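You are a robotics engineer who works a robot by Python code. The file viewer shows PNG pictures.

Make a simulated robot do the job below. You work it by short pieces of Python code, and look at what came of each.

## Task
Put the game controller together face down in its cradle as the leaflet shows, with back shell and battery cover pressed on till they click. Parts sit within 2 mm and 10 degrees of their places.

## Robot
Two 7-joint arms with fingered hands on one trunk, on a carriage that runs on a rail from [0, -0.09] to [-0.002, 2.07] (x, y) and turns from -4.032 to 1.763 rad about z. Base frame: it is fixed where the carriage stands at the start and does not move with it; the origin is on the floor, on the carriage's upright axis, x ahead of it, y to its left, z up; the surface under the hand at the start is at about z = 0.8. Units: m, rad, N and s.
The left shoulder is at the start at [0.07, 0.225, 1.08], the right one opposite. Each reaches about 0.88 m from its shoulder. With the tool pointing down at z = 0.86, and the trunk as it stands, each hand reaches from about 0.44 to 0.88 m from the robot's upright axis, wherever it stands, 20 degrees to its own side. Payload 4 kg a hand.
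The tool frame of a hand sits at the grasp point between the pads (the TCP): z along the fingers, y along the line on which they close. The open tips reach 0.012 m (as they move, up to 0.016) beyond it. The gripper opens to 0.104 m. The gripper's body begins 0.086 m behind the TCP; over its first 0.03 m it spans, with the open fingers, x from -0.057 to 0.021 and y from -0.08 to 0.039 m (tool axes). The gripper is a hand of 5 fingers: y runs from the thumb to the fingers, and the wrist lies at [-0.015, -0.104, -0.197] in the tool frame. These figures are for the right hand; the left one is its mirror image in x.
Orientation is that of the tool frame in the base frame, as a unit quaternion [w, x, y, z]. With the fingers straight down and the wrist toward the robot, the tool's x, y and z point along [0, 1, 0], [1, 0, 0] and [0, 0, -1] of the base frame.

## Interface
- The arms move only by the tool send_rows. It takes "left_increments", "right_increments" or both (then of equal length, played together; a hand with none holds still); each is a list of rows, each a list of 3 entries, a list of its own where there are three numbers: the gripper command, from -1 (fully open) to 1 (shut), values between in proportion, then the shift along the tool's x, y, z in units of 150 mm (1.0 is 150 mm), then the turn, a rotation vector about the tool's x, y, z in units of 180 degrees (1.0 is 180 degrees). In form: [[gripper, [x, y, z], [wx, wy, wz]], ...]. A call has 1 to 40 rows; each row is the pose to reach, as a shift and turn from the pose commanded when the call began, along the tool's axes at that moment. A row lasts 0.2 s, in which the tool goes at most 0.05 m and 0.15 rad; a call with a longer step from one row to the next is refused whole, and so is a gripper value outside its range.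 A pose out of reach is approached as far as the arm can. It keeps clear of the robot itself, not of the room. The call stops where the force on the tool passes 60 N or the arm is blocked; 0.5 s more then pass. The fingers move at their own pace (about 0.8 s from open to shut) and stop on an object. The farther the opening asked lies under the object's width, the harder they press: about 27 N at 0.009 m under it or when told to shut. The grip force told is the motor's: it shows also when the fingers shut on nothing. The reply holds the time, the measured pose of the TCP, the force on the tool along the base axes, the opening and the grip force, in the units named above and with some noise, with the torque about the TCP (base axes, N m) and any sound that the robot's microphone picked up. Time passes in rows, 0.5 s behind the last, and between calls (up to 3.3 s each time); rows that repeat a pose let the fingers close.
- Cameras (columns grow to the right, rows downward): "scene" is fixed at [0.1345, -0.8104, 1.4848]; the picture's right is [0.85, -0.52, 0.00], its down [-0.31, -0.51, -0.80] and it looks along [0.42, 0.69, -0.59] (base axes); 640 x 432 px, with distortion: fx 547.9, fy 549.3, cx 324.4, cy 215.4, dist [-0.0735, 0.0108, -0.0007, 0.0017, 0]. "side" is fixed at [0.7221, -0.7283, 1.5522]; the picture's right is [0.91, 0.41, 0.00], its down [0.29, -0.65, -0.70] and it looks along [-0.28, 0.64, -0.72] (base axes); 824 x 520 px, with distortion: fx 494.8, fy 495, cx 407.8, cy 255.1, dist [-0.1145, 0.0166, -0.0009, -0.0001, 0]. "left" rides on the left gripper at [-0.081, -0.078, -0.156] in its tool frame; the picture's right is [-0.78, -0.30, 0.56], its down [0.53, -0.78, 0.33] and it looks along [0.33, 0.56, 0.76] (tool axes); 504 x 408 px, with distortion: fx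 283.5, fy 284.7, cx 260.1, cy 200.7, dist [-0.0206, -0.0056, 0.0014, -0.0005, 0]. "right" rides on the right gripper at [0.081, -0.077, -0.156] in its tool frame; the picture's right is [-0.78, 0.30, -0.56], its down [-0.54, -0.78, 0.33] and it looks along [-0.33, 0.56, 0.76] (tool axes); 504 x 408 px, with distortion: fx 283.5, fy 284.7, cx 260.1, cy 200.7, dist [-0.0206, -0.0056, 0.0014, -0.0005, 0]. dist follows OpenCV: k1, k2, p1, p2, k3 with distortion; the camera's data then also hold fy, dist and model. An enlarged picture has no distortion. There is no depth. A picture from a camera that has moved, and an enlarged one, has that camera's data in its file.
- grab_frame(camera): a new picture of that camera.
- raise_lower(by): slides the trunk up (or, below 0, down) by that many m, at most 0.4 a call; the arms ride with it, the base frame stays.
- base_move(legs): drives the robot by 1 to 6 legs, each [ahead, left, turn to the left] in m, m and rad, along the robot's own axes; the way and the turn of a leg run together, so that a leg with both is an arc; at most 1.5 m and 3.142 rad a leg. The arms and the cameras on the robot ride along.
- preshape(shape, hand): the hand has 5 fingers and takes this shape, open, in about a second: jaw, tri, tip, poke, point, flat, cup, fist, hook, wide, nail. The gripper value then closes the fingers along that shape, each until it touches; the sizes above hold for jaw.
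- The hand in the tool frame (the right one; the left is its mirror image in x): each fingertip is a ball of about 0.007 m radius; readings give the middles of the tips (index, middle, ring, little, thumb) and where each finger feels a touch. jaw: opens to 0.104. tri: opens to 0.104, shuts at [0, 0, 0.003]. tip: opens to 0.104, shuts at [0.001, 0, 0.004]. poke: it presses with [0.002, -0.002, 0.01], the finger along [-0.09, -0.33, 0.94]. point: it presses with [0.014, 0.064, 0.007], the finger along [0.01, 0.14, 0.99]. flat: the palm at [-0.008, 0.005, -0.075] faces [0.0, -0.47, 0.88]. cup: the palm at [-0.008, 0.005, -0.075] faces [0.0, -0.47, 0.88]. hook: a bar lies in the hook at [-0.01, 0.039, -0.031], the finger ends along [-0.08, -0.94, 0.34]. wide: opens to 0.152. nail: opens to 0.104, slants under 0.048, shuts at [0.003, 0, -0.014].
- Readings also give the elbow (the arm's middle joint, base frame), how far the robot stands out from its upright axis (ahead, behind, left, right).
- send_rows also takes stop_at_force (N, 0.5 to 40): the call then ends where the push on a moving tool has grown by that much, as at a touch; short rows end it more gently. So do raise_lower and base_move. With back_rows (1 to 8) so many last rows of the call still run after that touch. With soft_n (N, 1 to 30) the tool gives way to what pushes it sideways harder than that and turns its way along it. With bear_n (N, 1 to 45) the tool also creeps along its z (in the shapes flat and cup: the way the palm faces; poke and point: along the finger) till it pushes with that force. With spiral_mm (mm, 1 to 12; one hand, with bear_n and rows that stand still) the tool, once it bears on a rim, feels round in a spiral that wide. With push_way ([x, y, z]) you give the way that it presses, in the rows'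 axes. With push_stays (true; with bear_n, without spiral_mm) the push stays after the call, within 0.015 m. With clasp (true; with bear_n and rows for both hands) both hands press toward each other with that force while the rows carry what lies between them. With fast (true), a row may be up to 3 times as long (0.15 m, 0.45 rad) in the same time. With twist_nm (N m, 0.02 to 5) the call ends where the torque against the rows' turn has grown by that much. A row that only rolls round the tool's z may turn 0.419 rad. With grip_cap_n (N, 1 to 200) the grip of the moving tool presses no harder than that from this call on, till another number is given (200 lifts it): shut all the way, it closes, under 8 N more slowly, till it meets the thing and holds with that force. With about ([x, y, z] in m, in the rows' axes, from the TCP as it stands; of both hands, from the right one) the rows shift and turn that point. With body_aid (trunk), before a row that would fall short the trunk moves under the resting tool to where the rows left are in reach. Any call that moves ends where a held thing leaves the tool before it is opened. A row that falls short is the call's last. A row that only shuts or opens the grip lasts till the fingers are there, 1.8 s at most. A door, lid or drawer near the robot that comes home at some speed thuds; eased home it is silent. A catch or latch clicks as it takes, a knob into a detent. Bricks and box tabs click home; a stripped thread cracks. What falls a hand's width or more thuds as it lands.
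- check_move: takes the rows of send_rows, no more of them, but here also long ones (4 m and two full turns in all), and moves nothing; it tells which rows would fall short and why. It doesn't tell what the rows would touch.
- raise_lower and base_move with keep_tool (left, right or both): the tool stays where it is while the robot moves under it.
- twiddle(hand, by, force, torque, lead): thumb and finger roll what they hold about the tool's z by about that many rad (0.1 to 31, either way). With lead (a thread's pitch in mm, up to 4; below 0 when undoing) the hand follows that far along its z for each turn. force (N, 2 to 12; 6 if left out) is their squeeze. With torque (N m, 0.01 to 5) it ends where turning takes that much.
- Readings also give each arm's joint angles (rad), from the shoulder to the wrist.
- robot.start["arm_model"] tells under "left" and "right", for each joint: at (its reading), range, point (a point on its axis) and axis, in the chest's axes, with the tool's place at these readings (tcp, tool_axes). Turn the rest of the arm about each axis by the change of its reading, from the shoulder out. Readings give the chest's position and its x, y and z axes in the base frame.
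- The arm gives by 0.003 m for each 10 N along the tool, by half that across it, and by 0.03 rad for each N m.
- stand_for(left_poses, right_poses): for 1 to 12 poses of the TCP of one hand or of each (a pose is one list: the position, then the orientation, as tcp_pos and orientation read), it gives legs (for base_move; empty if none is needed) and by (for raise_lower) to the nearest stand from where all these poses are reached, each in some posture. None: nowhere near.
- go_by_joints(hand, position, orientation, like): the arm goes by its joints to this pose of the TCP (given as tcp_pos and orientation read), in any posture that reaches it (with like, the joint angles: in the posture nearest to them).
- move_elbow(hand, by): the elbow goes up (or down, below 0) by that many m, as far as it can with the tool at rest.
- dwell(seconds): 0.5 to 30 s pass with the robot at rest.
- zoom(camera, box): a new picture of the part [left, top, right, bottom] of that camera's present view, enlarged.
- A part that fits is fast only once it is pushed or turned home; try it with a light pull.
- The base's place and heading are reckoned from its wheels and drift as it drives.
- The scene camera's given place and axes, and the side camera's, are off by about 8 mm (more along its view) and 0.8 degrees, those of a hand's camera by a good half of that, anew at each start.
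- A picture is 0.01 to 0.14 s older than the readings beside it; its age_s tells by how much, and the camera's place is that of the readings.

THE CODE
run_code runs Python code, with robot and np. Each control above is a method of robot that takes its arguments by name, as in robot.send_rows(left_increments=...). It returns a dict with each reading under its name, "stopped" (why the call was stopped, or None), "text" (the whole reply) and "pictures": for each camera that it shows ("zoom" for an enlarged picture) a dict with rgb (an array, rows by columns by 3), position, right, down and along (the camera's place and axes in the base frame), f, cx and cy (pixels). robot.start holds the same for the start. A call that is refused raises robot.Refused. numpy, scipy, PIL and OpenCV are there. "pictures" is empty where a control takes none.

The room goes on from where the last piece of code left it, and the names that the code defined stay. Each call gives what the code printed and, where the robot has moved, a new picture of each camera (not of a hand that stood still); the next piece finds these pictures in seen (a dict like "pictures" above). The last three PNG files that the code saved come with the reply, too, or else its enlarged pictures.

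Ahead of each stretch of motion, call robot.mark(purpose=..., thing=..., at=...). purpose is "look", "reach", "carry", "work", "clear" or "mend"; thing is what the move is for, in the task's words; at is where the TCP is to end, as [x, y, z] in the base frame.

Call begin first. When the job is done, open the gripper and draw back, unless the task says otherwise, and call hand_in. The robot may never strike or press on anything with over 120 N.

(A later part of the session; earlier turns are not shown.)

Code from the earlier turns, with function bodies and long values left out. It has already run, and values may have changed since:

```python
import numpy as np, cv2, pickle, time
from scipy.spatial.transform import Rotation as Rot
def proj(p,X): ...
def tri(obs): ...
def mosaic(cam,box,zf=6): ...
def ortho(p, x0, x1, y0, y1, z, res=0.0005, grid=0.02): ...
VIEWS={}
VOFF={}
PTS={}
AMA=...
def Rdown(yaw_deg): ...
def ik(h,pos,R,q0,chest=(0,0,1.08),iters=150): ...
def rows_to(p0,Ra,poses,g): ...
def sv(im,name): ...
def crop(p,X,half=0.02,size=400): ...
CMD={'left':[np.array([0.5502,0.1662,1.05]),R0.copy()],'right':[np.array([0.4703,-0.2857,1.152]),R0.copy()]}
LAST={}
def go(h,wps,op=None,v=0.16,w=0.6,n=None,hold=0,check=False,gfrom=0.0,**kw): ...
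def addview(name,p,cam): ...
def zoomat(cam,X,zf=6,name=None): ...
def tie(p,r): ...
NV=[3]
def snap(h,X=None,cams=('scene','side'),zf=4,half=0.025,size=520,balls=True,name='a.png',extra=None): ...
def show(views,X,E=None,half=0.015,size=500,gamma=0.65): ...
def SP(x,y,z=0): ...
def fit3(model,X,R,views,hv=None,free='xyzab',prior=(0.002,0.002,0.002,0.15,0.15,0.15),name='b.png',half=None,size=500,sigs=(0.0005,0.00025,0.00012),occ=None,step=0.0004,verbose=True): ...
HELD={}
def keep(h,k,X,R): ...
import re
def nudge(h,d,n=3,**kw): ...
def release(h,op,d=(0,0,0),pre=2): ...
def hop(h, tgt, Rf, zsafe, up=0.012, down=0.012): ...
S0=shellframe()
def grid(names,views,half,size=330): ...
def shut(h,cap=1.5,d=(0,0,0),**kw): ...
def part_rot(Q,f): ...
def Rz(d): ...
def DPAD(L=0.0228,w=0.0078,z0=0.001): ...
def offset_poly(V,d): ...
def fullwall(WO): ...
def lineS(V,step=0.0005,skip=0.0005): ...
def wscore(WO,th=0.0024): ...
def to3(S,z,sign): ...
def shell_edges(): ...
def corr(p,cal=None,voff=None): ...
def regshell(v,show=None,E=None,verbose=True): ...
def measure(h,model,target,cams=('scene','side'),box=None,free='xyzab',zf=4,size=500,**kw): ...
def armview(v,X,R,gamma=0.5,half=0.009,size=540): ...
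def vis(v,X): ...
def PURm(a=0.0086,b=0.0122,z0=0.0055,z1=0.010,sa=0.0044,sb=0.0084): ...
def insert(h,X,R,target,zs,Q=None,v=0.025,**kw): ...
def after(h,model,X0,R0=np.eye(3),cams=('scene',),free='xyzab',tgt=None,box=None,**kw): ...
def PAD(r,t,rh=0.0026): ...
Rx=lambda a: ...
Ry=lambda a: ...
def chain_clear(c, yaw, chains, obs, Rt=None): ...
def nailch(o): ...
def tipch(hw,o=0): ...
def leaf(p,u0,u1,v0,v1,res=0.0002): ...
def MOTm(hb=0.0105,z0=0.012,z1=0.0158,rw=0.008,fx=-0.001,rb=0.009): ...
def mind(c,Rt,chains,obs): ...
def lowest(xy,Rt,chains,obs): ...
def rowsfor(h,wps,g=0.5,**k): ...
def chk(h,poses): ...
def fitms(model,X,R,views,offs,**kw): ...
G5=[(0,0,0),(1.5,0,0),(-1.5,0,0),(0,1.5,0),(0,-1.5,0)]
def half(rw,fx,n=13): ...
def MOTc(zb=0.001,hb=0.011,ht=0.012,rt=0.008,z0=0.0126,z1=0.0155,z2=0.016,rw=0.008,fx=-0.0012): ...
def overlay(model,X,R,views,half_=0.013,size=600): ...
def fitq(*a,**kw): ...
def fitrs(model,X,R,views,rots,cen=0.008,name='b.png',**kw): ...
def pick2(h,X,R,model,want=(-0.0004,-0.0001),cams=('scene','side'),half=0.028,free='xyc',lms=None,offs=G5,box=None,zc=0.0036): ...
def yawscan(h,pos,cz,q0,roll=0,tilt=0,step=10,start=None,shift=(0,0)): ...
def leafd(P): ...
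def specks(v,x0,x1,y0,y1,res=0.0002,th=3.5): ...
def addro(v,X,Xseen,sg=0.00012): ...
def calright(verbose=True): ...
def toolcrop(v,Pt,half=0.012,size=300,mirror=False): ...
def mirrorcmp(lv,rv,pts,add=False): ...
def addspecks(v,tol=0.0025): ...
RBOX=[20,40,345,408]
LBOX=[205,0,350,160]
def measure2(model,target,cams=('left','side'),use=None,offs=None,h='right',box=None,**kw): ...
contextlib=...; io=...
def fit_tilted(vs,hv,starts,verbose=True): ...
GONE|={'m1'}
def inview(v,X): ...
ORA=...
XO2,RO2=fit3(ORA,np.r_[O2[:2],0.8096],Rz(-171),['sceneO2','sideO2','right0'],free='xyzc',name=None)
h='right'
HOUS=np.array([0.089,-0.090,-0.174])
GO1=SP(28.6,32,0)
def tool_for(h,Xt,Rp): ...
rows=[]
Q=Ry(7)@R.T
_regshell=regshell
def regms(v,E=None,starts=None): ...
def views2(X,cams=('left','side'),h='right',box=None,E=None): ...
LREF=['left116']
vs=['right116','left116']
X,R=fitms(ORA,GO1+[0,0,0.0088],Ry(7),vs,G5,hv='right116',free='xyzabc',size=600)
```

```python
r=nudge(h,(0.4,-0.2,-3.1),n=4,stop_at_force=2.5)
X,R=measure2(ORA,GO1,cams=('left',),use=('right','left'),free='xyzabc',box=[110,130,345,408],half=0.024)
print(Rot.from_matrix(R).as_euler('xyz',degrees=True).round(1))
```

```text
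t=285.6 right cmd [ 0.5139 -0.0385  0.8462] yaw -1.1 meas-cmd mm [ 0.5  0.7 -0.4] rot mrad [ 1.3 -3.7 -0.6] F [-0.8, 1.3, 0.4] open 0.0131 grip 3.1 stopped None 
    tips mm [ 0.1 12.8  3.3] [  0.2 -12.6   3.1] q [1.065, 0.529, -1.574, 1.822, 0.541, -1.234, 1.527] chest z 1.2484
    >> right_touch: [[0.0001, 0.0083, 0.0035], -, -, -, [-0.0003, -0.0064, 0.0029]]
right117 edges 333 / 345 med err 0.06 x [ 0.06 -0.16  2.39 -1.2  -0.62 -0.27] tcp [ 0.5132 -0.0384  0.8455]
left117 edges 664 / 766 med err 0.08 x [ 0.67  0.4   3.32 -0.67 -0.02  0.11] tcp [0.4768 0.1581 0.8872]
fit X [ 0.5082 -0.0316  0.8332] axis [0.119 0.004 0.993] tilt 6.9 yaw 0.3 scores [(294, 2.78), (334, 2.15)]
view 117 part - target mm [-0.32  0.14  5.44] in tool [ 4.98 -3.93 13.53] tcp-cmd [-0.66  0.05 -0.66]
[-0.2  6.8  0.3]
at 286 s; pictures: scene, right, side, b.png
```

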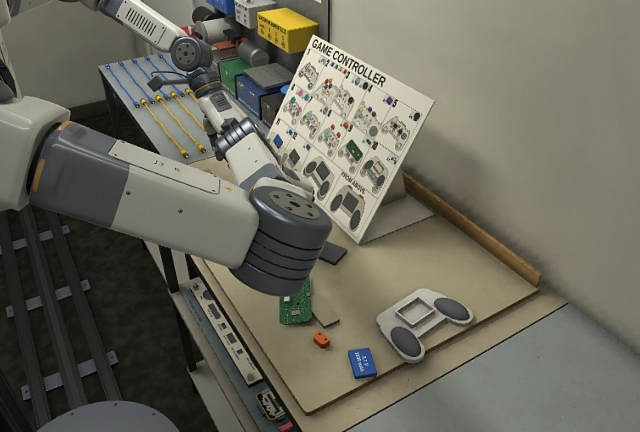

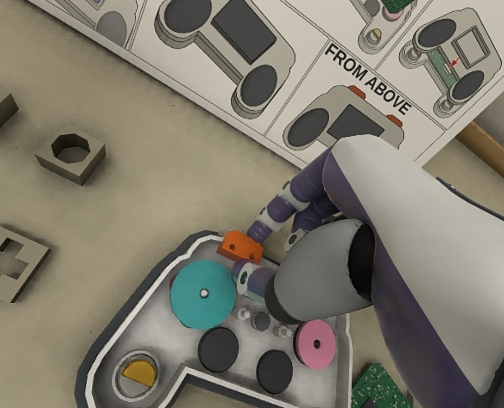

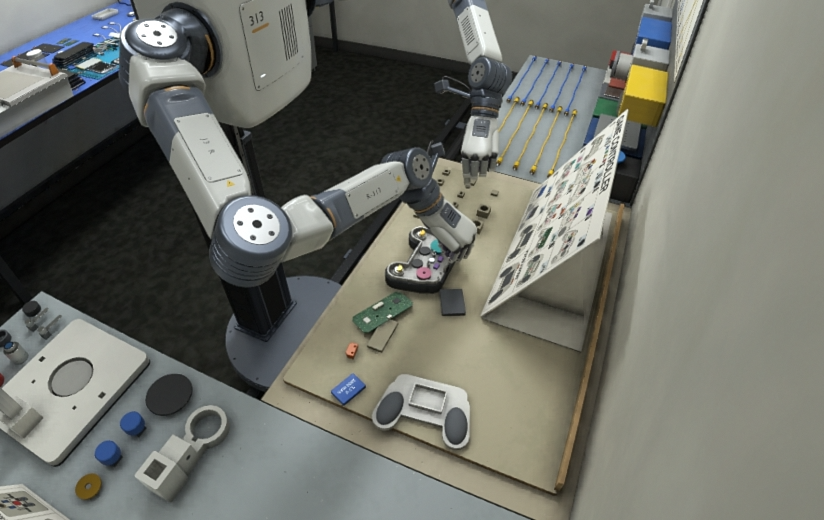

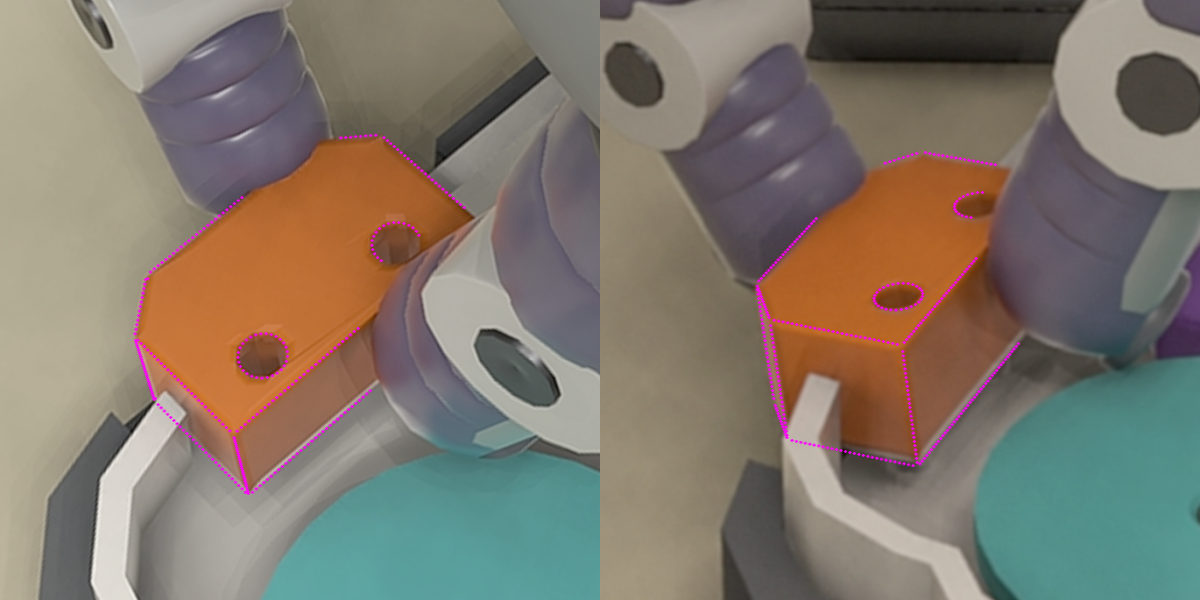

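```python
r=release(h,0.020,(0.3,-0.1,0.9),pre=2)
k,hv,vs=views2(GO1,cams=('left',),box=[110,130,345,408])
X,R=fitms(ORA,GO1,np.eye(3),vs,[(0,0,0),(0,0,2),(0,0,4),(0,0,6)],hv=hv,free='xyzabc',size=600,half=0.024)
print(((X-GO1)*1e3).round(2),Rot.from_matrix(R).as_euler('xyz',degrees=True).round(1))
```

```text
t=287.1 right cmd [ 0.5142 -0.0386  0.8471] yaw -1.1 meas-cmd mm [-0.  -0.2 -0.2] rot mrad [ 1.3 -3.7 -0.6] F [-0.3, 0.4, -0.6] open 0.0202 grip 0.0 stopped None 
    tips mm [ 0.  17.5  4.2] [  0.1 -16.4   2.5] q [1.066, 0.531, -1.573, 1.822, 0.545, -1.234, 1.525] chest z 1.2484
    >> left_mean force: [-0.1, -0.06, -0.2] | right_mean force: [0.06, 0.28, 0.1]
right118 edges 339 / 350 med err 0.06 x [-0.   -0.19  2.45 -0.43 -0.17 -0.34] tcp [ 0.5141 -0.0389  0.8466]
left118 edges 695 / 788 med err 0.08 x [ 0.97  0.01  3.63 -0.77  0.09  0.23] tcp [0.4767 0.1582 0.8873]
[(2.4, [-0.2, -0.1, -0.5]), (2.39, [-0.3, -0.0, -0.4]), (2.39, [-0.2, -0.1, -0.6]), (2.39, [-0.3, -0.1, -0.5])]
fit X [ 0.5083 -0.0319  0.8272] axis [-0.031 -0.002  1.   ] tilt 1.8 yaw 1.2 scores [(327, 2.96), (398, 1.92)]
[-0.22 -0.11 -0.58] [ 0.1 -1.8  1.2]
at 287 s; pictures: scene, right, side, b.png
```

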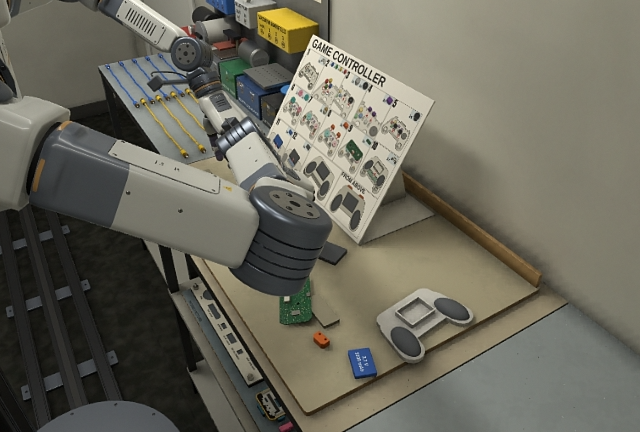

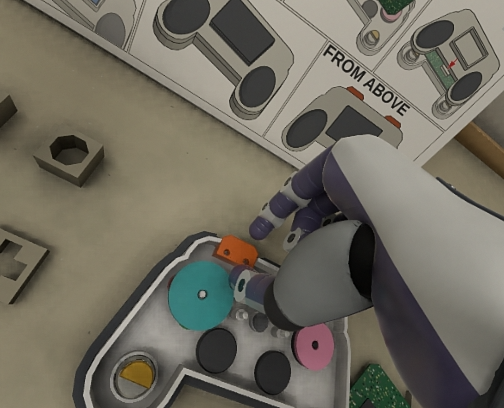

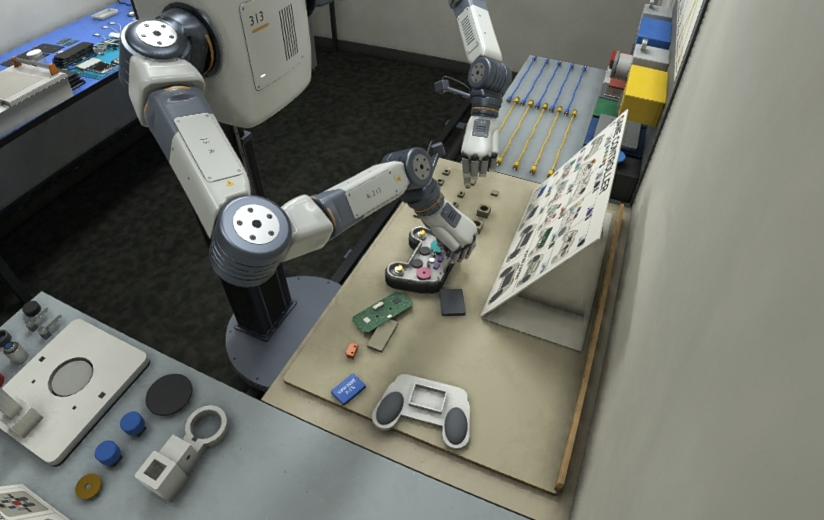

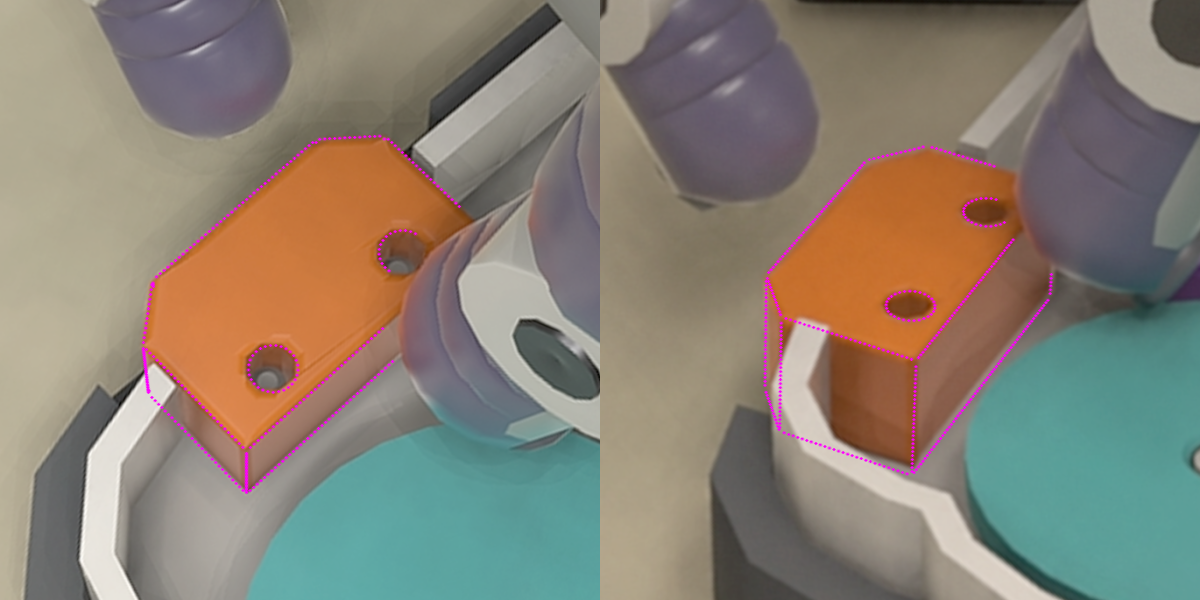

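```python
GONE|={'o1a','o1b'}
PB=(PTS['pcbh1']+PTS['pcbh2'])/2; print(PB,PTS['pcbh1'],PTS['pcbh2'])
print([(v,round(inview(v,PB)[1],1)) for v in VIEWS if inview(v,PB)[0]])
for c in ('side',):
    base=corr(dict(robot.grab_frame(camera=c)['pictures'][c],cam=c))
    P=np.array([PB+[dx,dy,0] for dx in(-0.06,0.06) for dy in(-0.1,0.07)]); uv=proj(base,P)
    addview(c+'Q',mosaic(c,[uv[:,0].min(),uv[:,1].min(),uv[:,0].max(),uv[:,1].max()],6),c)
sv(show(['sceneB','sideQ'],PB+[0,-0.01,0],half=0.07,size=800,gamma=0.7),'a.png')
sv(show(['right0','rightB'],PB+[0,-0.01,0],half=0.07,size=800,gamma=0.7),'b.png')
```

```text
[ 0.4439 -0.2145  0.8169] [ 0.4508 -0.2012  0.8168] [ 0.4369 -0.2278  0.817 ]
[('scene0', np.float64(3.5)), ('side0', np.float64(3.1)), ('right0', np.float64(3.4)), ('left1', np.float64(2.8)), ('left2', np.float64(3.6)), ('sceneB', np.float64(3.5)), ('sideB', np.float64(3.1)), ('rightB', np.float64(2.5)), ('leftB', np.float64(3.3)), ('leftBx', np.float64(3.3)), ('side49', np.float64(3.1)), ('side53', np.float64(3.1)), ('sideH', np.float64(1.6)), ('left56', np.float64(3.7)), ('left57', np.float64(3.8)), ('left58', np.float64(3.8)), ('left59', np.float64(3.8)), ('left68', np.float64(4.0)), ('left69', np.float64(4.0)), ('left70', np.float64(4.0)), ('left71', np.float64(4.0)), ('left74', np.float64(3.6)), ('left75', np.float64(3.7)), ('left76', np.float64(3.7)), ('left79', np.float64(3.9)), ('left80', np.float64(4.0)), ('left81', np.float64(4.0)), ('left87', np.float64(6.8)), ('left88', np.float64(6.9)), ('left88m', np.float64(6.9)), ('side95', np.float64(3.1)), ('left95m', np.float64(4.2)), ('left98', np.float64(5.8)), ('left99', np.float64(6.0)), ('left100', np.float64(6.1)), ('left101', np.float64(5.9)), ('left102', np.float64(5.9)), ('sideC', np.float64(3.1)), ('sceneC',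 np.float64(3.5)), ('left102m', np.float64(5.9)), ('leftP', np.float64(2.8)), ('left106', np.float64(3.4)), ('left107', np.float64(3.4)), ('left108', np.float64(3.4)), ('left109', np.float64(3.4)), ('left110', np.float64(3.4)), ('left111', np.float64(3.4)), ('left112', np.float64(3.4)), ('sideO2', np.float64(3.1)), ('left115', np.float64(3.4)), ('left116', np.float64(3.4)), ('left117', np.float64(3.4)), ('left118', np.float64(3.4))]
at 287 s; pictures: a.png, b.png
```

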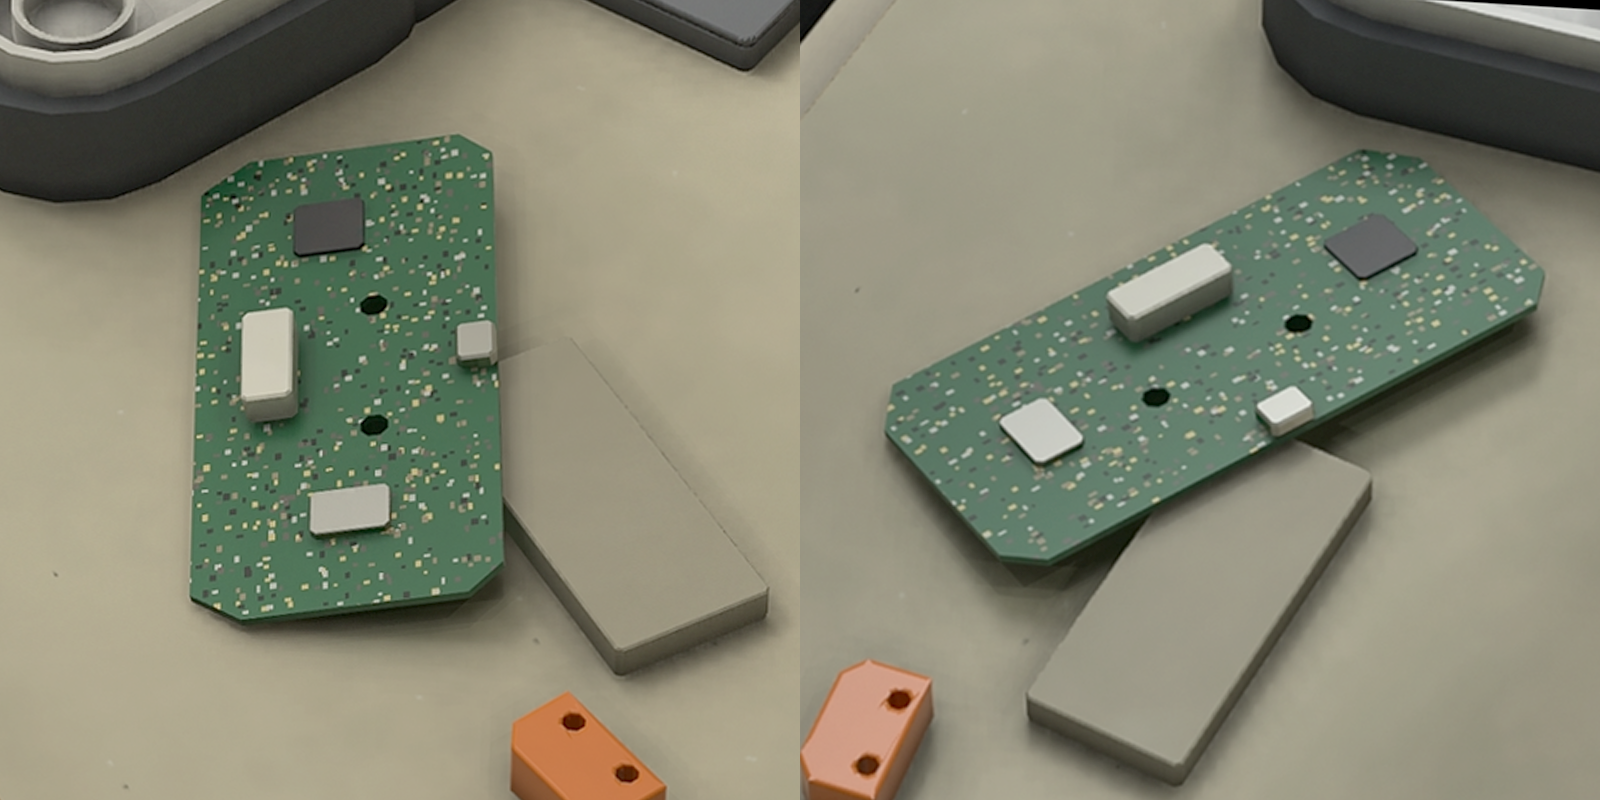

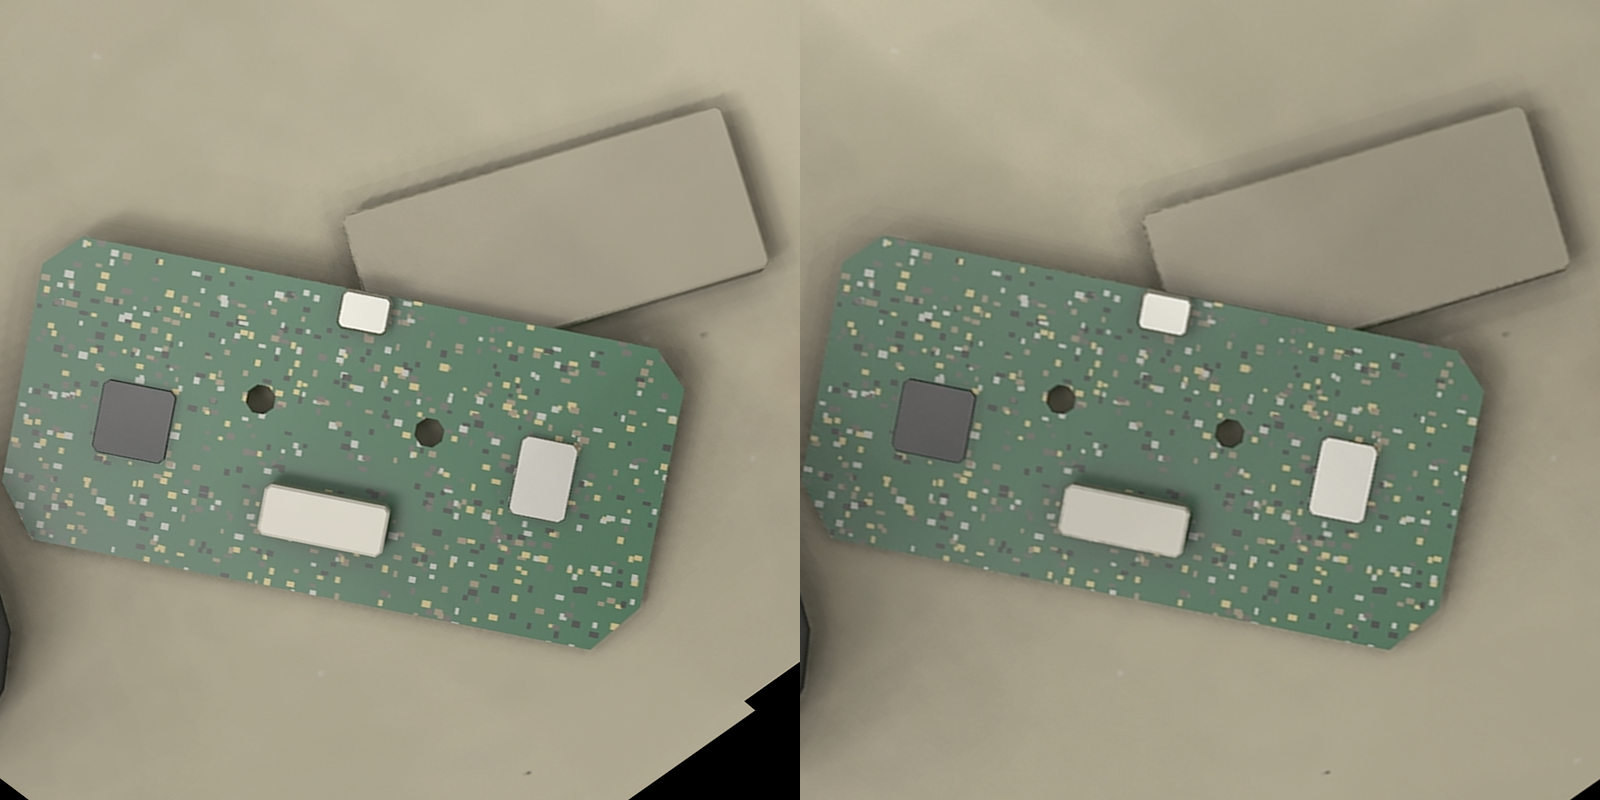

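```python
C=PB+[0,-0.01,0]; qs=[crop(VIEWS[v],C,0.07,800) for v in ('sceneB','sideQ','right0')]
pts=dict(n1=[(202,193),(558,150),(29,539)],e1n=[(250,161),(621,159),(2,482)],e1f=[(458,134),(745,270),(43,263)],f1=[(493,153),(737,304),(82,237)],f2=[(503,562),(249,561),(658,350)],e2f=[(470,594),(198,553),(685,390)],e2n=[(242,620),(85,430),(642,604)],n2=[(191,597),(92,384),(590,650)],
 h1=[(373,305),(498,323),(260,399)],h2=[(374,425),(356,397),(429,433)],
 c1=[(243,313),(408,243),(258,531)],c2=[(292,308),(432,263),(266,485)],c3=[(293,392),(335,315),(390,509)],c4=[(241,399),(307,292),(381,556)],
 u=[(475,336),(484,405),(364,313)],chip=[(328,226),(571,245),(133,420)],can=[(350,507),(241,429),(543,478)])
P3={}
for n,o in pts.items():
    P3[n],e=tri([(q,*uv) for q,uv in zip(qs,o)]); 
A=np.array([P3[n] for n in list(pts)[:10]]); c0=A.mean(0); nrm=np.linalg.svd(A-c0)[2][2]; nrm*=np.sign(nrm[2])
ey=(P3['n1']+P3['f1']+P3['e1n']+P3['e1f']-P3['n2']-P3['f2']-P3['e2n']-P3['e2f']); ey-=nrm*(ey@nrm); ey/=np.linalg.norm(ey); ex=np.cross(ey,nrm); RPC=np.c_[ex,ey,nrm]; o=(P3['h1']+P3['h2'])/2
print(o,nrm,Rot.from_matrix(RPC).as_euler('ZYX',degrees=True))
for n in pts: print(n,P3[n].round(4),((P3[n]-o)@RPC*1e3).round(1))
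```

```text
[ 0.4439 -0.2145  0.8169] [-0.15    0.0822  0.9853] [-27.6811  -9.8479  -0.1808]
n1 [ 0.4394 -0.1554  0.8112] [-32.   50.2  -0.1]
e1n [ 0.4505 -0.1533  0.8126] [-22.9  57.2  -0.2]
e1f [ 0.4844 -0.1714  0.8197] [16.1 57.   0.2]
f1 [ 0.487  -0.1794  0.8203] [22.1 51.1 -0.3]
f2 [ 0.4393 -0.2699  0.8205] [ 22.  -51.2  -0.4]
e2f [ 0.4311 -0.2726  0.8199] [ 16.  -57.4   0. ]
e2n [ 0.3975 -0.2549  0.8133] [-22.6 -57.3   0.1]
n2 [ 0.3927 -0.2442  0.8114] [-32.  -50.1  -0.2]
h1 [ 0.4509 -0.2011  0.8169] [ 0. 15.  0.]
h2 [ 0.4369 -0.2278  0.8169] [ -0. -15.  -0.]
c1 [ 0.4287 -0.1942  0.819 ] [-22.1  10.8   6. ]
c2 [ 0.4359 -0.1981  0.8209] [-13.8  10.7   6.5]
c3 [ 0.4262 -0.2172  0.8213] [-13.4 -10.7   6.7]
c4 [ 0.4186 -0.2133  0.8194] [-22.2 -10.8   6.3]
u [ 0.4596 -0.2228  0.8235] [18.7 -0.1  3.5]
chip [ 0.4537 -0.1787  0.8164] [-7.9 36.2  0.9]
can [ 0.4234 -0.2445  0.8184] [ -3.8 -36.1   2. ]
at 287 s; pictures: none, as the robot has not moved
```

```python
XPC=o.copy(); RPC0=RPC.copy()
pin=XO2+RO2@[0.00415,0.006,0.0099]; RP=Rdown(8.9); tgt=pin.copy(); tgt[2]=0.8096+0.0135
print(tgt)
seq=[(CMD[h][0]+[0,0,0.025],CMD[h][1]),(tgt+[0,0,0.03],8.9),(tgt,8.9),([0.45,-0.27,0.875],60),([0.48,-0.19,0.878],120),([0.5127,-0.09,0.865],Ry(5)@Rdown(180)),([0.5127,-0.09,0.846],Ry(5)@Rdown(180)),([0.5127,-0.09,0.875],180),([0.444,-0.2145,0.85],152.3),([0.444,-0.2145,0.824],152.3),([0.478,-0.064,0.87],180)]
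for i in (3,5,7,10,11): 
    rows=rows_to(*CMD[h],[(np.array(p,float),Rdown(R) if np.isscalar(R) else R) for p,R in seq[:i]],0.5)
    print(i,robot.check_move(right_increments=rows)['text'][:400].split('\n')[0])
q=np.array(LAST['r']['right_joint angles'])
for p_,R_ in seq:
    R_=Rdown(R_) if np.isscalar(R_) else R_
    q,e,m,el=ik(h,np.array(p_,float),R_,q,(0,0,1.25),iters=200); wr=np.array(p_)+R_@[-0.015,-0.104,-0.197]
    print(np.round(p_,3),q.round(2),round(e,4),round(m,2),'elbow',el.round(2),'leaf: wrist %.3f cam %.3f forearm %.3f'%(leafd(wr)[0],leafd(np.array(p_)+R_@HOUS)[0],leafd(np.linspace(el,wr,10)).min()))
```

```text
[ 0.4301 -0.3205  0.8231]
3 every row is in reach
5 every row is in reach
7 right hand would fall short: row 6, 7 (row 6: joint 6, 7 at its end (1 is at the shoulder); short by 0.025 m and 1.239 rad; another posture of the arm reaches the last pose; with body_aid the robot looks for a place from which the rows are in reach)
10 right hand would fall short: row 6, 7, 8, 9 (row 6: joint 6, 7 at its end (1 is at the shoulder); short by 0.025 m and 1.239 rad; another posture of the arm reaches the last pose; with body_aid the robot looks for a place from which the rows are in reach)
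11 right hand would fall short: row 6, 7, 8, 9, 11 (row 6: joint 6, 7 at its end (1 is at the shoulder); short by 0.025 m and 1.239 rad; another posture of the arm reaches the last pose; with body_aid the robot looks for a place from which the rows are in reach)
[ 0.514 -0.039  0.872] [ 1.01  0.54 -1.45  1.86  0.55 -1.32  1.44] 0.0 0.65 elbow [ 0.33 -0.38  1.09] leaf: wrist 0.291 cam 0.273 forearm 0.291
[ 0.43  -0.32   0.853] [ 0.59  1.38 -1.21  2.15  0.47 -0.73  1.05] 0.0 0.37 elbow [ 0.12 -0.56  1.19] leaf: wrist 0.419 cam 0.370 forearm 0.419
[ 0.43  -0.32   0.823] [ 0.44  1.32 -1.11  2.08  0.4  -0.71  1.05] 0.0 0.43 elbow [ 0.12 -0.55  1.16] leaf: wrist 0.406 cam 0.355 forearm 0.406
[ 0.45  -0.27   0.875] [ 0.69  1.25 -1.09  1.93  1.54 -0.74 -0.57] 0.0 0.59 elbow [ 0.16 -0.54  1.16] leaf: wrist 0.377 cam 0.398 forearm 0.377
[ 0.48  -0.19   0.878] [ 1.02  0.8  -1.27  1.51  1.85 -1.38 -1.53] 0.0 0.63 elbow [ 0.29 -0.46  1.12] leaf: wrist 0.229 cam 0.312 forearm 0.229
[ 0.513 -0.09   0.865] [ 1.31  0.17 -1.75  0.86  1.99 -1.8  -2.44] 0.0 0.21 elbow [ 0.4  -0.26  1.16] leaf: wrist 0.103 cam 0.111 forearm 0.103
[ 0.513 -0.09   0.846] [ 1.27  0.14 -1.74  0.81  1.96 -1.79 -2.47] 0.0 0.22 elbow [ 0.39 -0.25  1.15] leaf: wrist 0.094 cam 0.102 forearm 0.094
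[ 0.513 -0.09   0.875] [ 1.34  0.23 -1.74  1.03  1.95 -1.72 -2.36] 0.0 0.29 elbow [ 0.4  -0.29  1.17] leaf: wrist 0.128 cam 0.132 forearm 0.128
[ 0.444 -0.214  0.85 ] [ 1.16  0.76 -1.56  1.47  1.9  -1.53 -2.01] 0.0 0.48 elbow [ 0.31 -0.44  1.15] leaf: wrist 0.206 cam 0.290 forearm 0.206
[ 0.444 -0.214  0.824] [ 1.1   0.73 -1.54  1.42  1.86 -1.51 -2.04] 0.0 0.5 elbow [ 0.31 -0.44  1.13] leaf: wrist 0.195 cam 0.280 forearm 0.195
[ 0.478 -0.064  0.87 ] [ 1.32  0.25 -1.73  1.17  1.94 -1.66 -2.23] 0.0 0.34 elbow [ 0.39 -0.29  1.16] leaf: wrist 0.155 cam 0.156 forearm 0.155
at 287 s; pictures: scene, side
```

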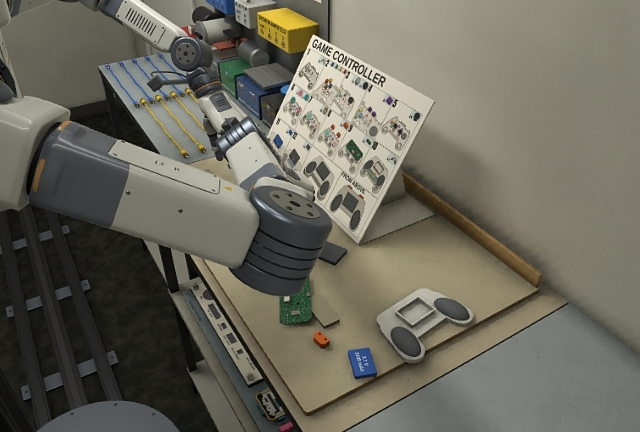

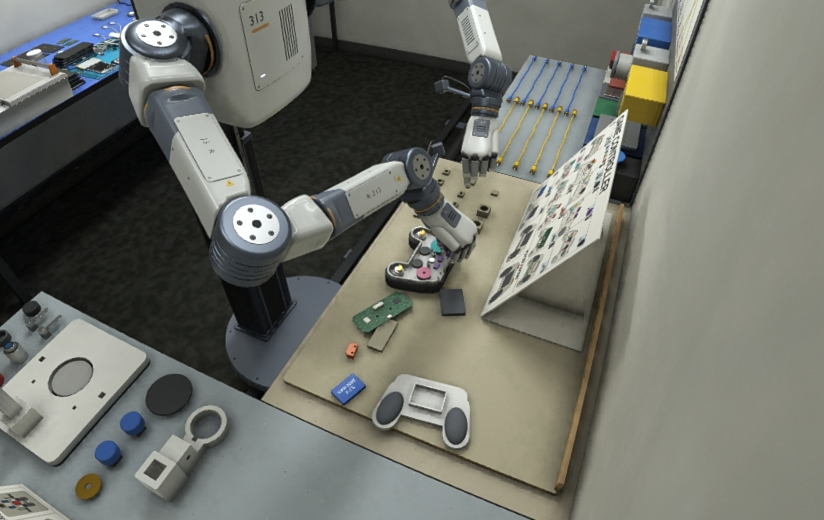

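```python
print(AMA[h]['rg'])
def ck(seq):
    rows=rows_to(*CMD[h],[(np.array(p,float),Rdown(R) if np.isscalar(R) else R) for p,R in seq],0.5)
    try: return robot.check_move(right_increments=rows)['text'].split('\n')[0][:230]
    except Exception as e: return 'REF '+str(e)[:150]
pre=[(CMD[h][0]+[0,0,0.025],CMD[h][1]),(tgt+[0,0,0.03],8.9),(tgt,8.9)]
PL=[0.5127,-0.09,0.846]; PH=[0.5127,-0.09,0.87]; up=tgt+[0,0,0.05]
print('turn at pick',ck(pre+[(up,y) for y in (30,60,90,120,150,180)]+[(PH,180),(PL,180)]))
print('turn at place',ck(pre+[(PH,9)]+[(PH,y) for y in (30,60,90,120,150,180)]+[(PL,180)]))
for f in (0.25,0.5,0.75):
    m=up+(np.array(PH)-up)*f
    print('turn at',f,ck(pre+[(m,9)]+[(m,y) for y in (30,60,90,120,150,180)]+[(PH,180),(PL,180)]))
print('even',ck(pre+[(up+(np.array(PH)-up)*f,9+171*f) for f in np.linspace(0,1,11)]+[(PL,180)]))
pre2=[(CMD[h][0]+[0,0,0.025],CMD[h][1])]
a=pre2[0][0]
print('pick at 189',ck(pre2+[(a+(up-a)*f,189*f) for f in np.linspace(0.1,1,10)]+[(tgt,189)]))
print('pick at -171',ck(pre2+[(a+(up-a)*f,-171*f) for f in np.linspace(0.1,1,10)]+[(tgt,-171)]))
print('pick -81 place 90',ck(pre2+[(up,-81),(tgt,-81)]+[(up+(np.array(PH)-up)*f,-81+171*f) for f in np.linspace(0,1,6)]+[(PL,90)]))
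print('pick 99 place -90',ck(pre2+[(a+(up-a)*0.5,50),(up,99),(tgt,99)]+[(up+(np.array(PH)-up)*f,99-189*f) for f in np.linspace(0,1,6)]+[(PL,-90)]))
```

```text
[[-1.1519  2.9671]
 [-0.4014  2.5656]
 [-2.5656  2.5656]
 [ 0.0349  2.5133]
 [-2.8623  2.8623]
 [-2.0071  2.0071]
 [-3.002   3.002 ]]
turn at pick right hand would fall short: row 9, 10, 11 (row 9: joint 6, 7 at its end (1 is at the shoulder); short by 0.002 m and 1.047 rad; another posture of the arm reaches the last pose; with body_aid the robot looks for a place from whic
turn at place right hand would fall short: row 10, 11 (row 10: joint 6, 7 at its end (1 is at the shoulder); short by 0.002 m and 1.274 rad; another posture of the arm reaches the last pose; with body_aid the robot looks for a place from which 
turn at 0.25 right hand would fall short: row 10, 11, 12 (row 10: joint 6, 7 at its end (1 is at the shoulder); short by 0.001 m and 1.169 rad; another posture of the arm reaches the last pose; with body_aid the robot looks for a place from wh
turn at 0.5 right hand would fall short: row 10, 11, 12 (row 10: joint 6, 7 at its end (1 is at the shoulder); short by 0.001 m and 1.257 rad; another posture of the arm reaches the last pose; with body_aid the robot looks for a place from wh
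turn at 0.75 right hand would fall short: row 10, 11, 12 (row 10: joint 6, 7 at its end (1 is at the shoulder); short by 0.001 m and 1.292 rad; another posture of the arm reaches the last pose; with body_aid the robot looks for a place from wh
even right hand would fall short: row 14, 15 (row 14: joint 6, 7 at its end (1 is at the shoulder); short by 0.005 m and 1.274 rad; another posture of the arm reaches the last pose; with body_aid the robot looks for a place from which 
pick at 189 right hand would fall short: row 11, 12 (row 11: joint 6, 7 at its end (1 is at the shoulder); short by 0.004 m and 0.908 rad; another posture of the arm reaches the last pose; with body_aid the robot looks for a place from which 
pick at -171 right hand would fall short: row 8, 9, 10, 11, 12 (row 8: joint 6, 7 at its end (1 is at the shoulder); short by 0.027 m and 0.279 rad; another posture of the arm reaches the last pose; with body_aid the robot looks for a place fr
pick -81 place 90 every row is in reach
pick 99 place -90 every row is in reach
at 287 s; pictures: scene, side
```

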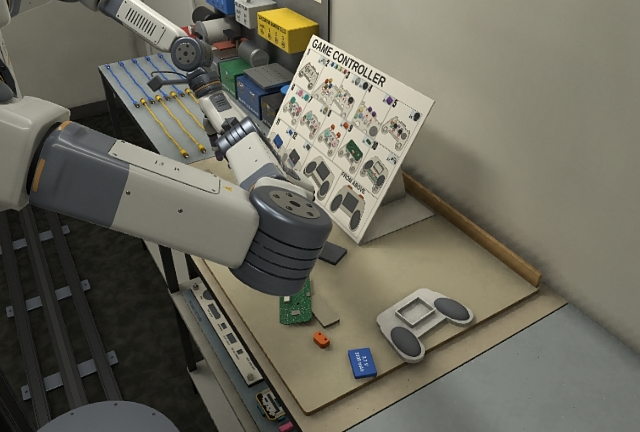

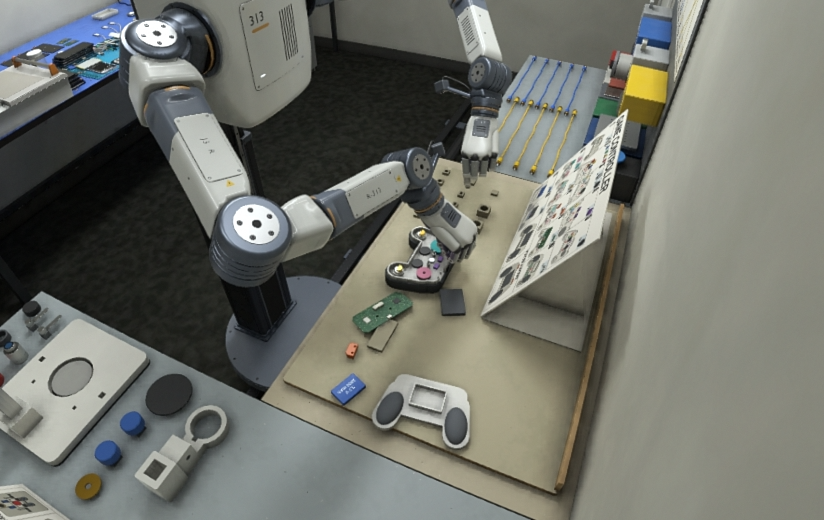

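```python
def rows_to(p0,Ra,poses,g):
    out=[]; prev=np.zeros(3)
    for i,(p,R) in enumerate(poses):
        w=Rot.from_matrix(Ra.T@R).as_rotvec(); n=np.linalg.norm(w)
        if n>1e-6:
            w2=w/n*(n-2*np.pi)
            if np.linalg.norm(w2-prev)<np.linalg.norm(w-prev): w=w2
        prev=w
        out.append([float(g if np.isscalar(g) else g[i]),[float(v) for v in Ra.T@(np.array(p)-p0)/0.15],[float(v) for v in w/np.pi]])
    return out
ev=[(up+(np.array(PH)-up)*f,9+171*f) for f in np.linspace(0,1,11)]
print('even',ck(pre+ev+[(PL,Ry(5)@Rdown(180))]))
print('even+pcb',ck(pre+ev+[(PL,Ry(5)@Rdown(180)),(PH,180),([0.444,-0.2145,0.85],152.3),([0.444,-0.2145,0.824],152.3),([0.478,-0.064,0.87],180),([0.478,-0.064,0.85],180)]))
```

```text
even every row is in reach
even+pcb every row is in reach
at 287 s; pictures: scene, side
```

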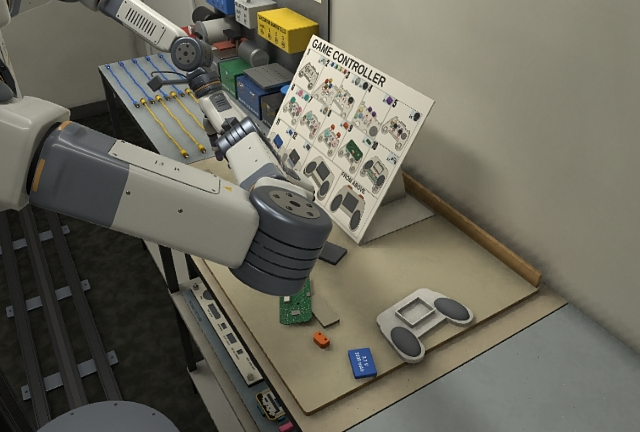

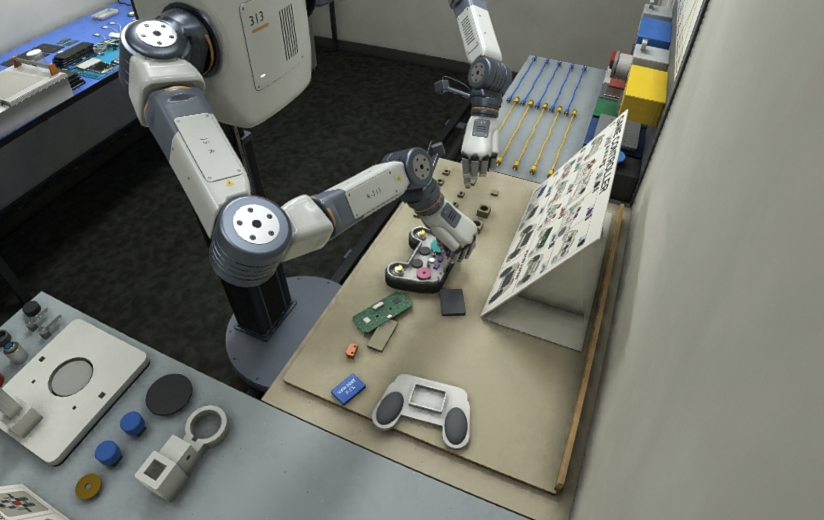

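```python
robot.mark(purpose='reach',thing='second orange shoulder button',at=[float(v) for v in tgt])
W=hop(h,tgt,RP,0.874,up=0.014,down=0.016)
r=go(h,W,op=0.027,gfrom=0.2,hold=1,check=True)
d,Xh,Rh=pick2(h,XO2,RO2,ORA,want=(0.006,0.00415),zc=0.0135)
```

```text
t=291.3 right cmd [ 0.4301 -0.3205  0.8231] yaw 8.9 meas-cmd mm [0.2 1.  0. ] rot mrad [ 3.  -2.6 -2.4] F [0.0, -0.1, 0.2] open 0.0266 grip 0.1 stopped None 
    tips mm [ 0.3 20.3  4.1] [  0.6 -21.3   2.8] q [0.918, 1.339, -1.655, 2.073, 0.314, -0.658, 1.236] chest z 1.2508
    >> right_touch: [[0.0031, 0.0207, 0.0125], -, -, -, -]
[(2.41, [-0.4, 1.0, 0.0]), (2.41, [-0.4, 1.0, 0.0]), (2.41, [-0.4, 1.0, 0.0]), (2.41, [-0.4, 1.0, 0.0]), (2.41, [-0.4, 1.0, 0.0])]
fit X [ 0.4328 -0.3129  0.8098] axis [0. 0. 1.] tilt 0.0 yaw -171.2 scores [(479, 2.41)]
view 119 part in tool mm [ 6.37  3.28 13.25] seen-known [-0.4   0.96  0.  ] tcp [ 0.4305 -0.3198  0.823 ] shift mm [-0.92  0.23  0.  ]
at 291 s; pictures: scene, right, side, a.png
```

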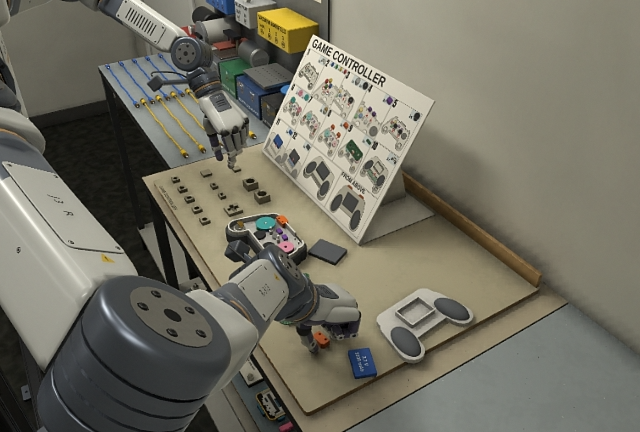

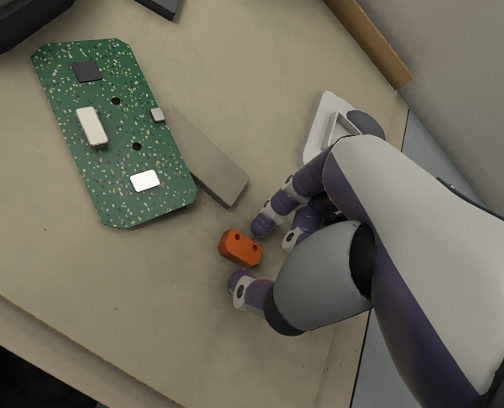

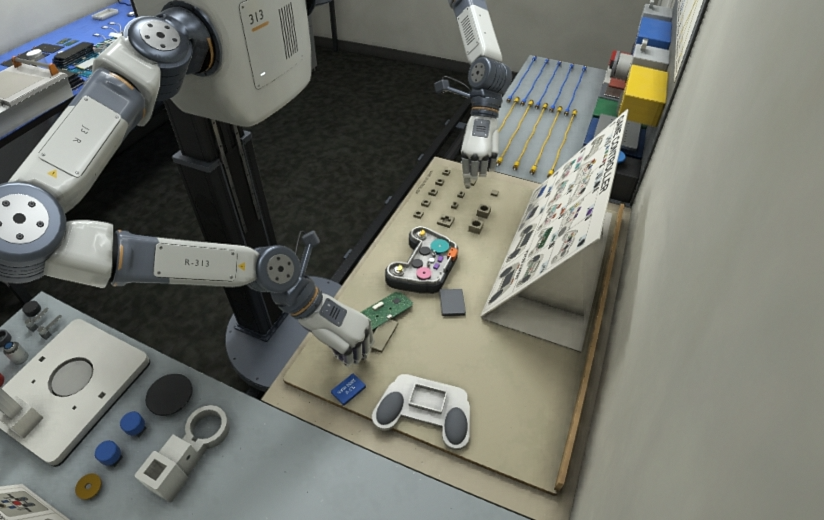

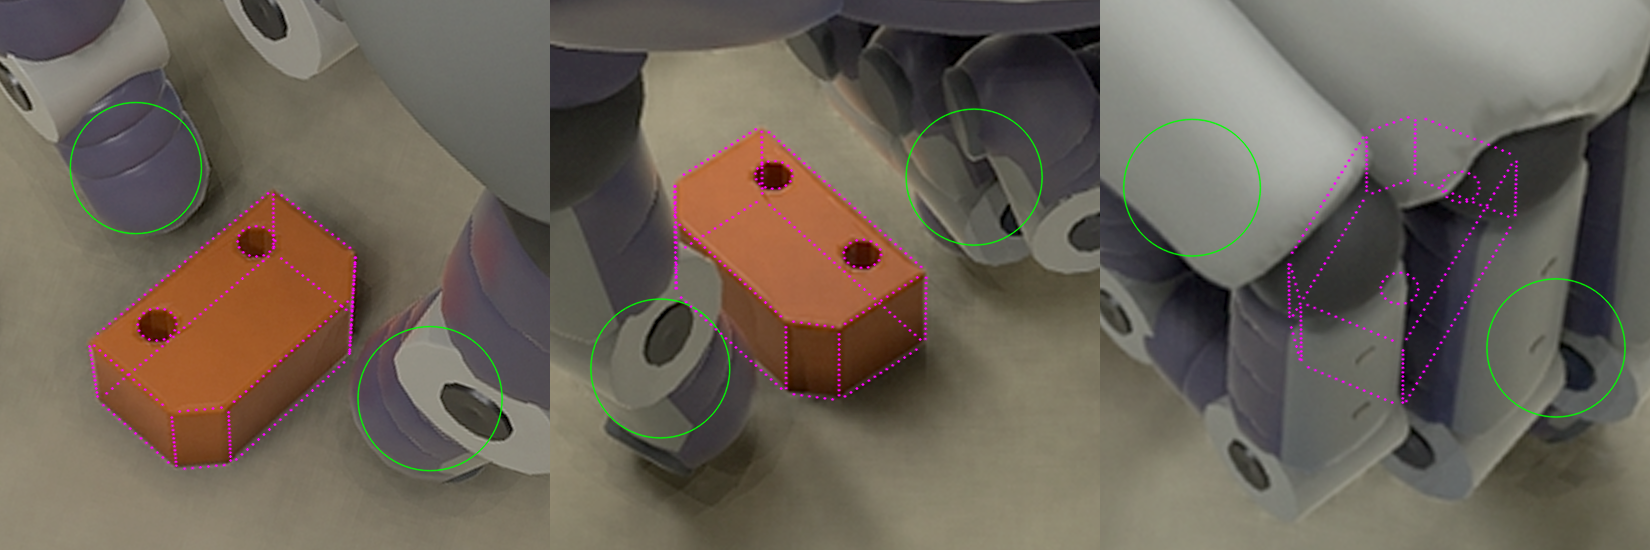

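```python
p_=addview('right119m',mosaic('right',[15,20,260,245],4),'right'); tie(p_,LAST['r'])
for c in ('scene','side'):
    base=corr(dict(robot.grab_frame(camera=c)['pictures'][c],cam=c))
    P=np.array([SP(x,y,z) for x in(-75,45) for y in(-85,85) for z in (0,15)]); uv=proj(base,P)
    addview(c+'D',mosaic(c,[uv[:,0].min(),uv[:,1].min(),uv[:,0].max(),uv[:,1].max()],6),c); regshell(c+'D')
sv(show(['sceneD','sideD'],SP(-15,0,5),half=0.085,size=800,gamma=0.85),'c.png')
r=shut(h,2.0,(-0.0009,0.0002,0.0002))
k=snap(h,XO2+[-0.004,0,0.008],cams=('scene',))
X,R=fit3(ORA,Xh,Rh,[h+str(k)],hv=h+str(k),free='xyc',size=500); keep(h,k,X,R); print(((X-Xh)*1e3).round(2),(HELD[h][0]*1e3).round(2))
```

```text
sceneD edges 579 / 653 med err 0.07 x [ 0.15 -0.25 -1.36] 
sideD edges 695 / 862 med err 0.11 x [ 0.17 -0.18 -2.89] 
t=293.1 right cmd [ 0.4292 -0.3203  0.8233] yaw 8.9 meas-cmd mm [ 0.6  0.9 -0.3] rot mrad [ 1.5 -1.3 -2.4] F [0.6, 0.2, 0.0] open 0.0132 grip 2.6 stopped None 
    tips mm [ 0.  12.2  4.3] [  0.5 -15.4   2.5] q [0.916, 1.339, -1.655, 2.077, 0.311, -0.661, 1.239] chest z 1.2508
    >> left_mean force: [-0.25, -0.13, -0.09] | right_mean force: [0.45, -0.05, 0.98] | right_touch: [[0.0017, 0.0073, 0.0048], -, -, -, [0.0002, -0.0097, 0.003]]
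snap 120 tcp [ 0.4302 -0.3195  0.823 ]
fit X [ 0.4321 -0.3132  0.8098] axis [0. 0. 1.] tilt 0.0 yaw -168.8 scores [(357, 2.31)]
[-0.72 -0.28  0.  ] [ 5.91  2.86 13.22]
at 293 s; pictures: scene, right, side, c.png, a.png, b.png
```

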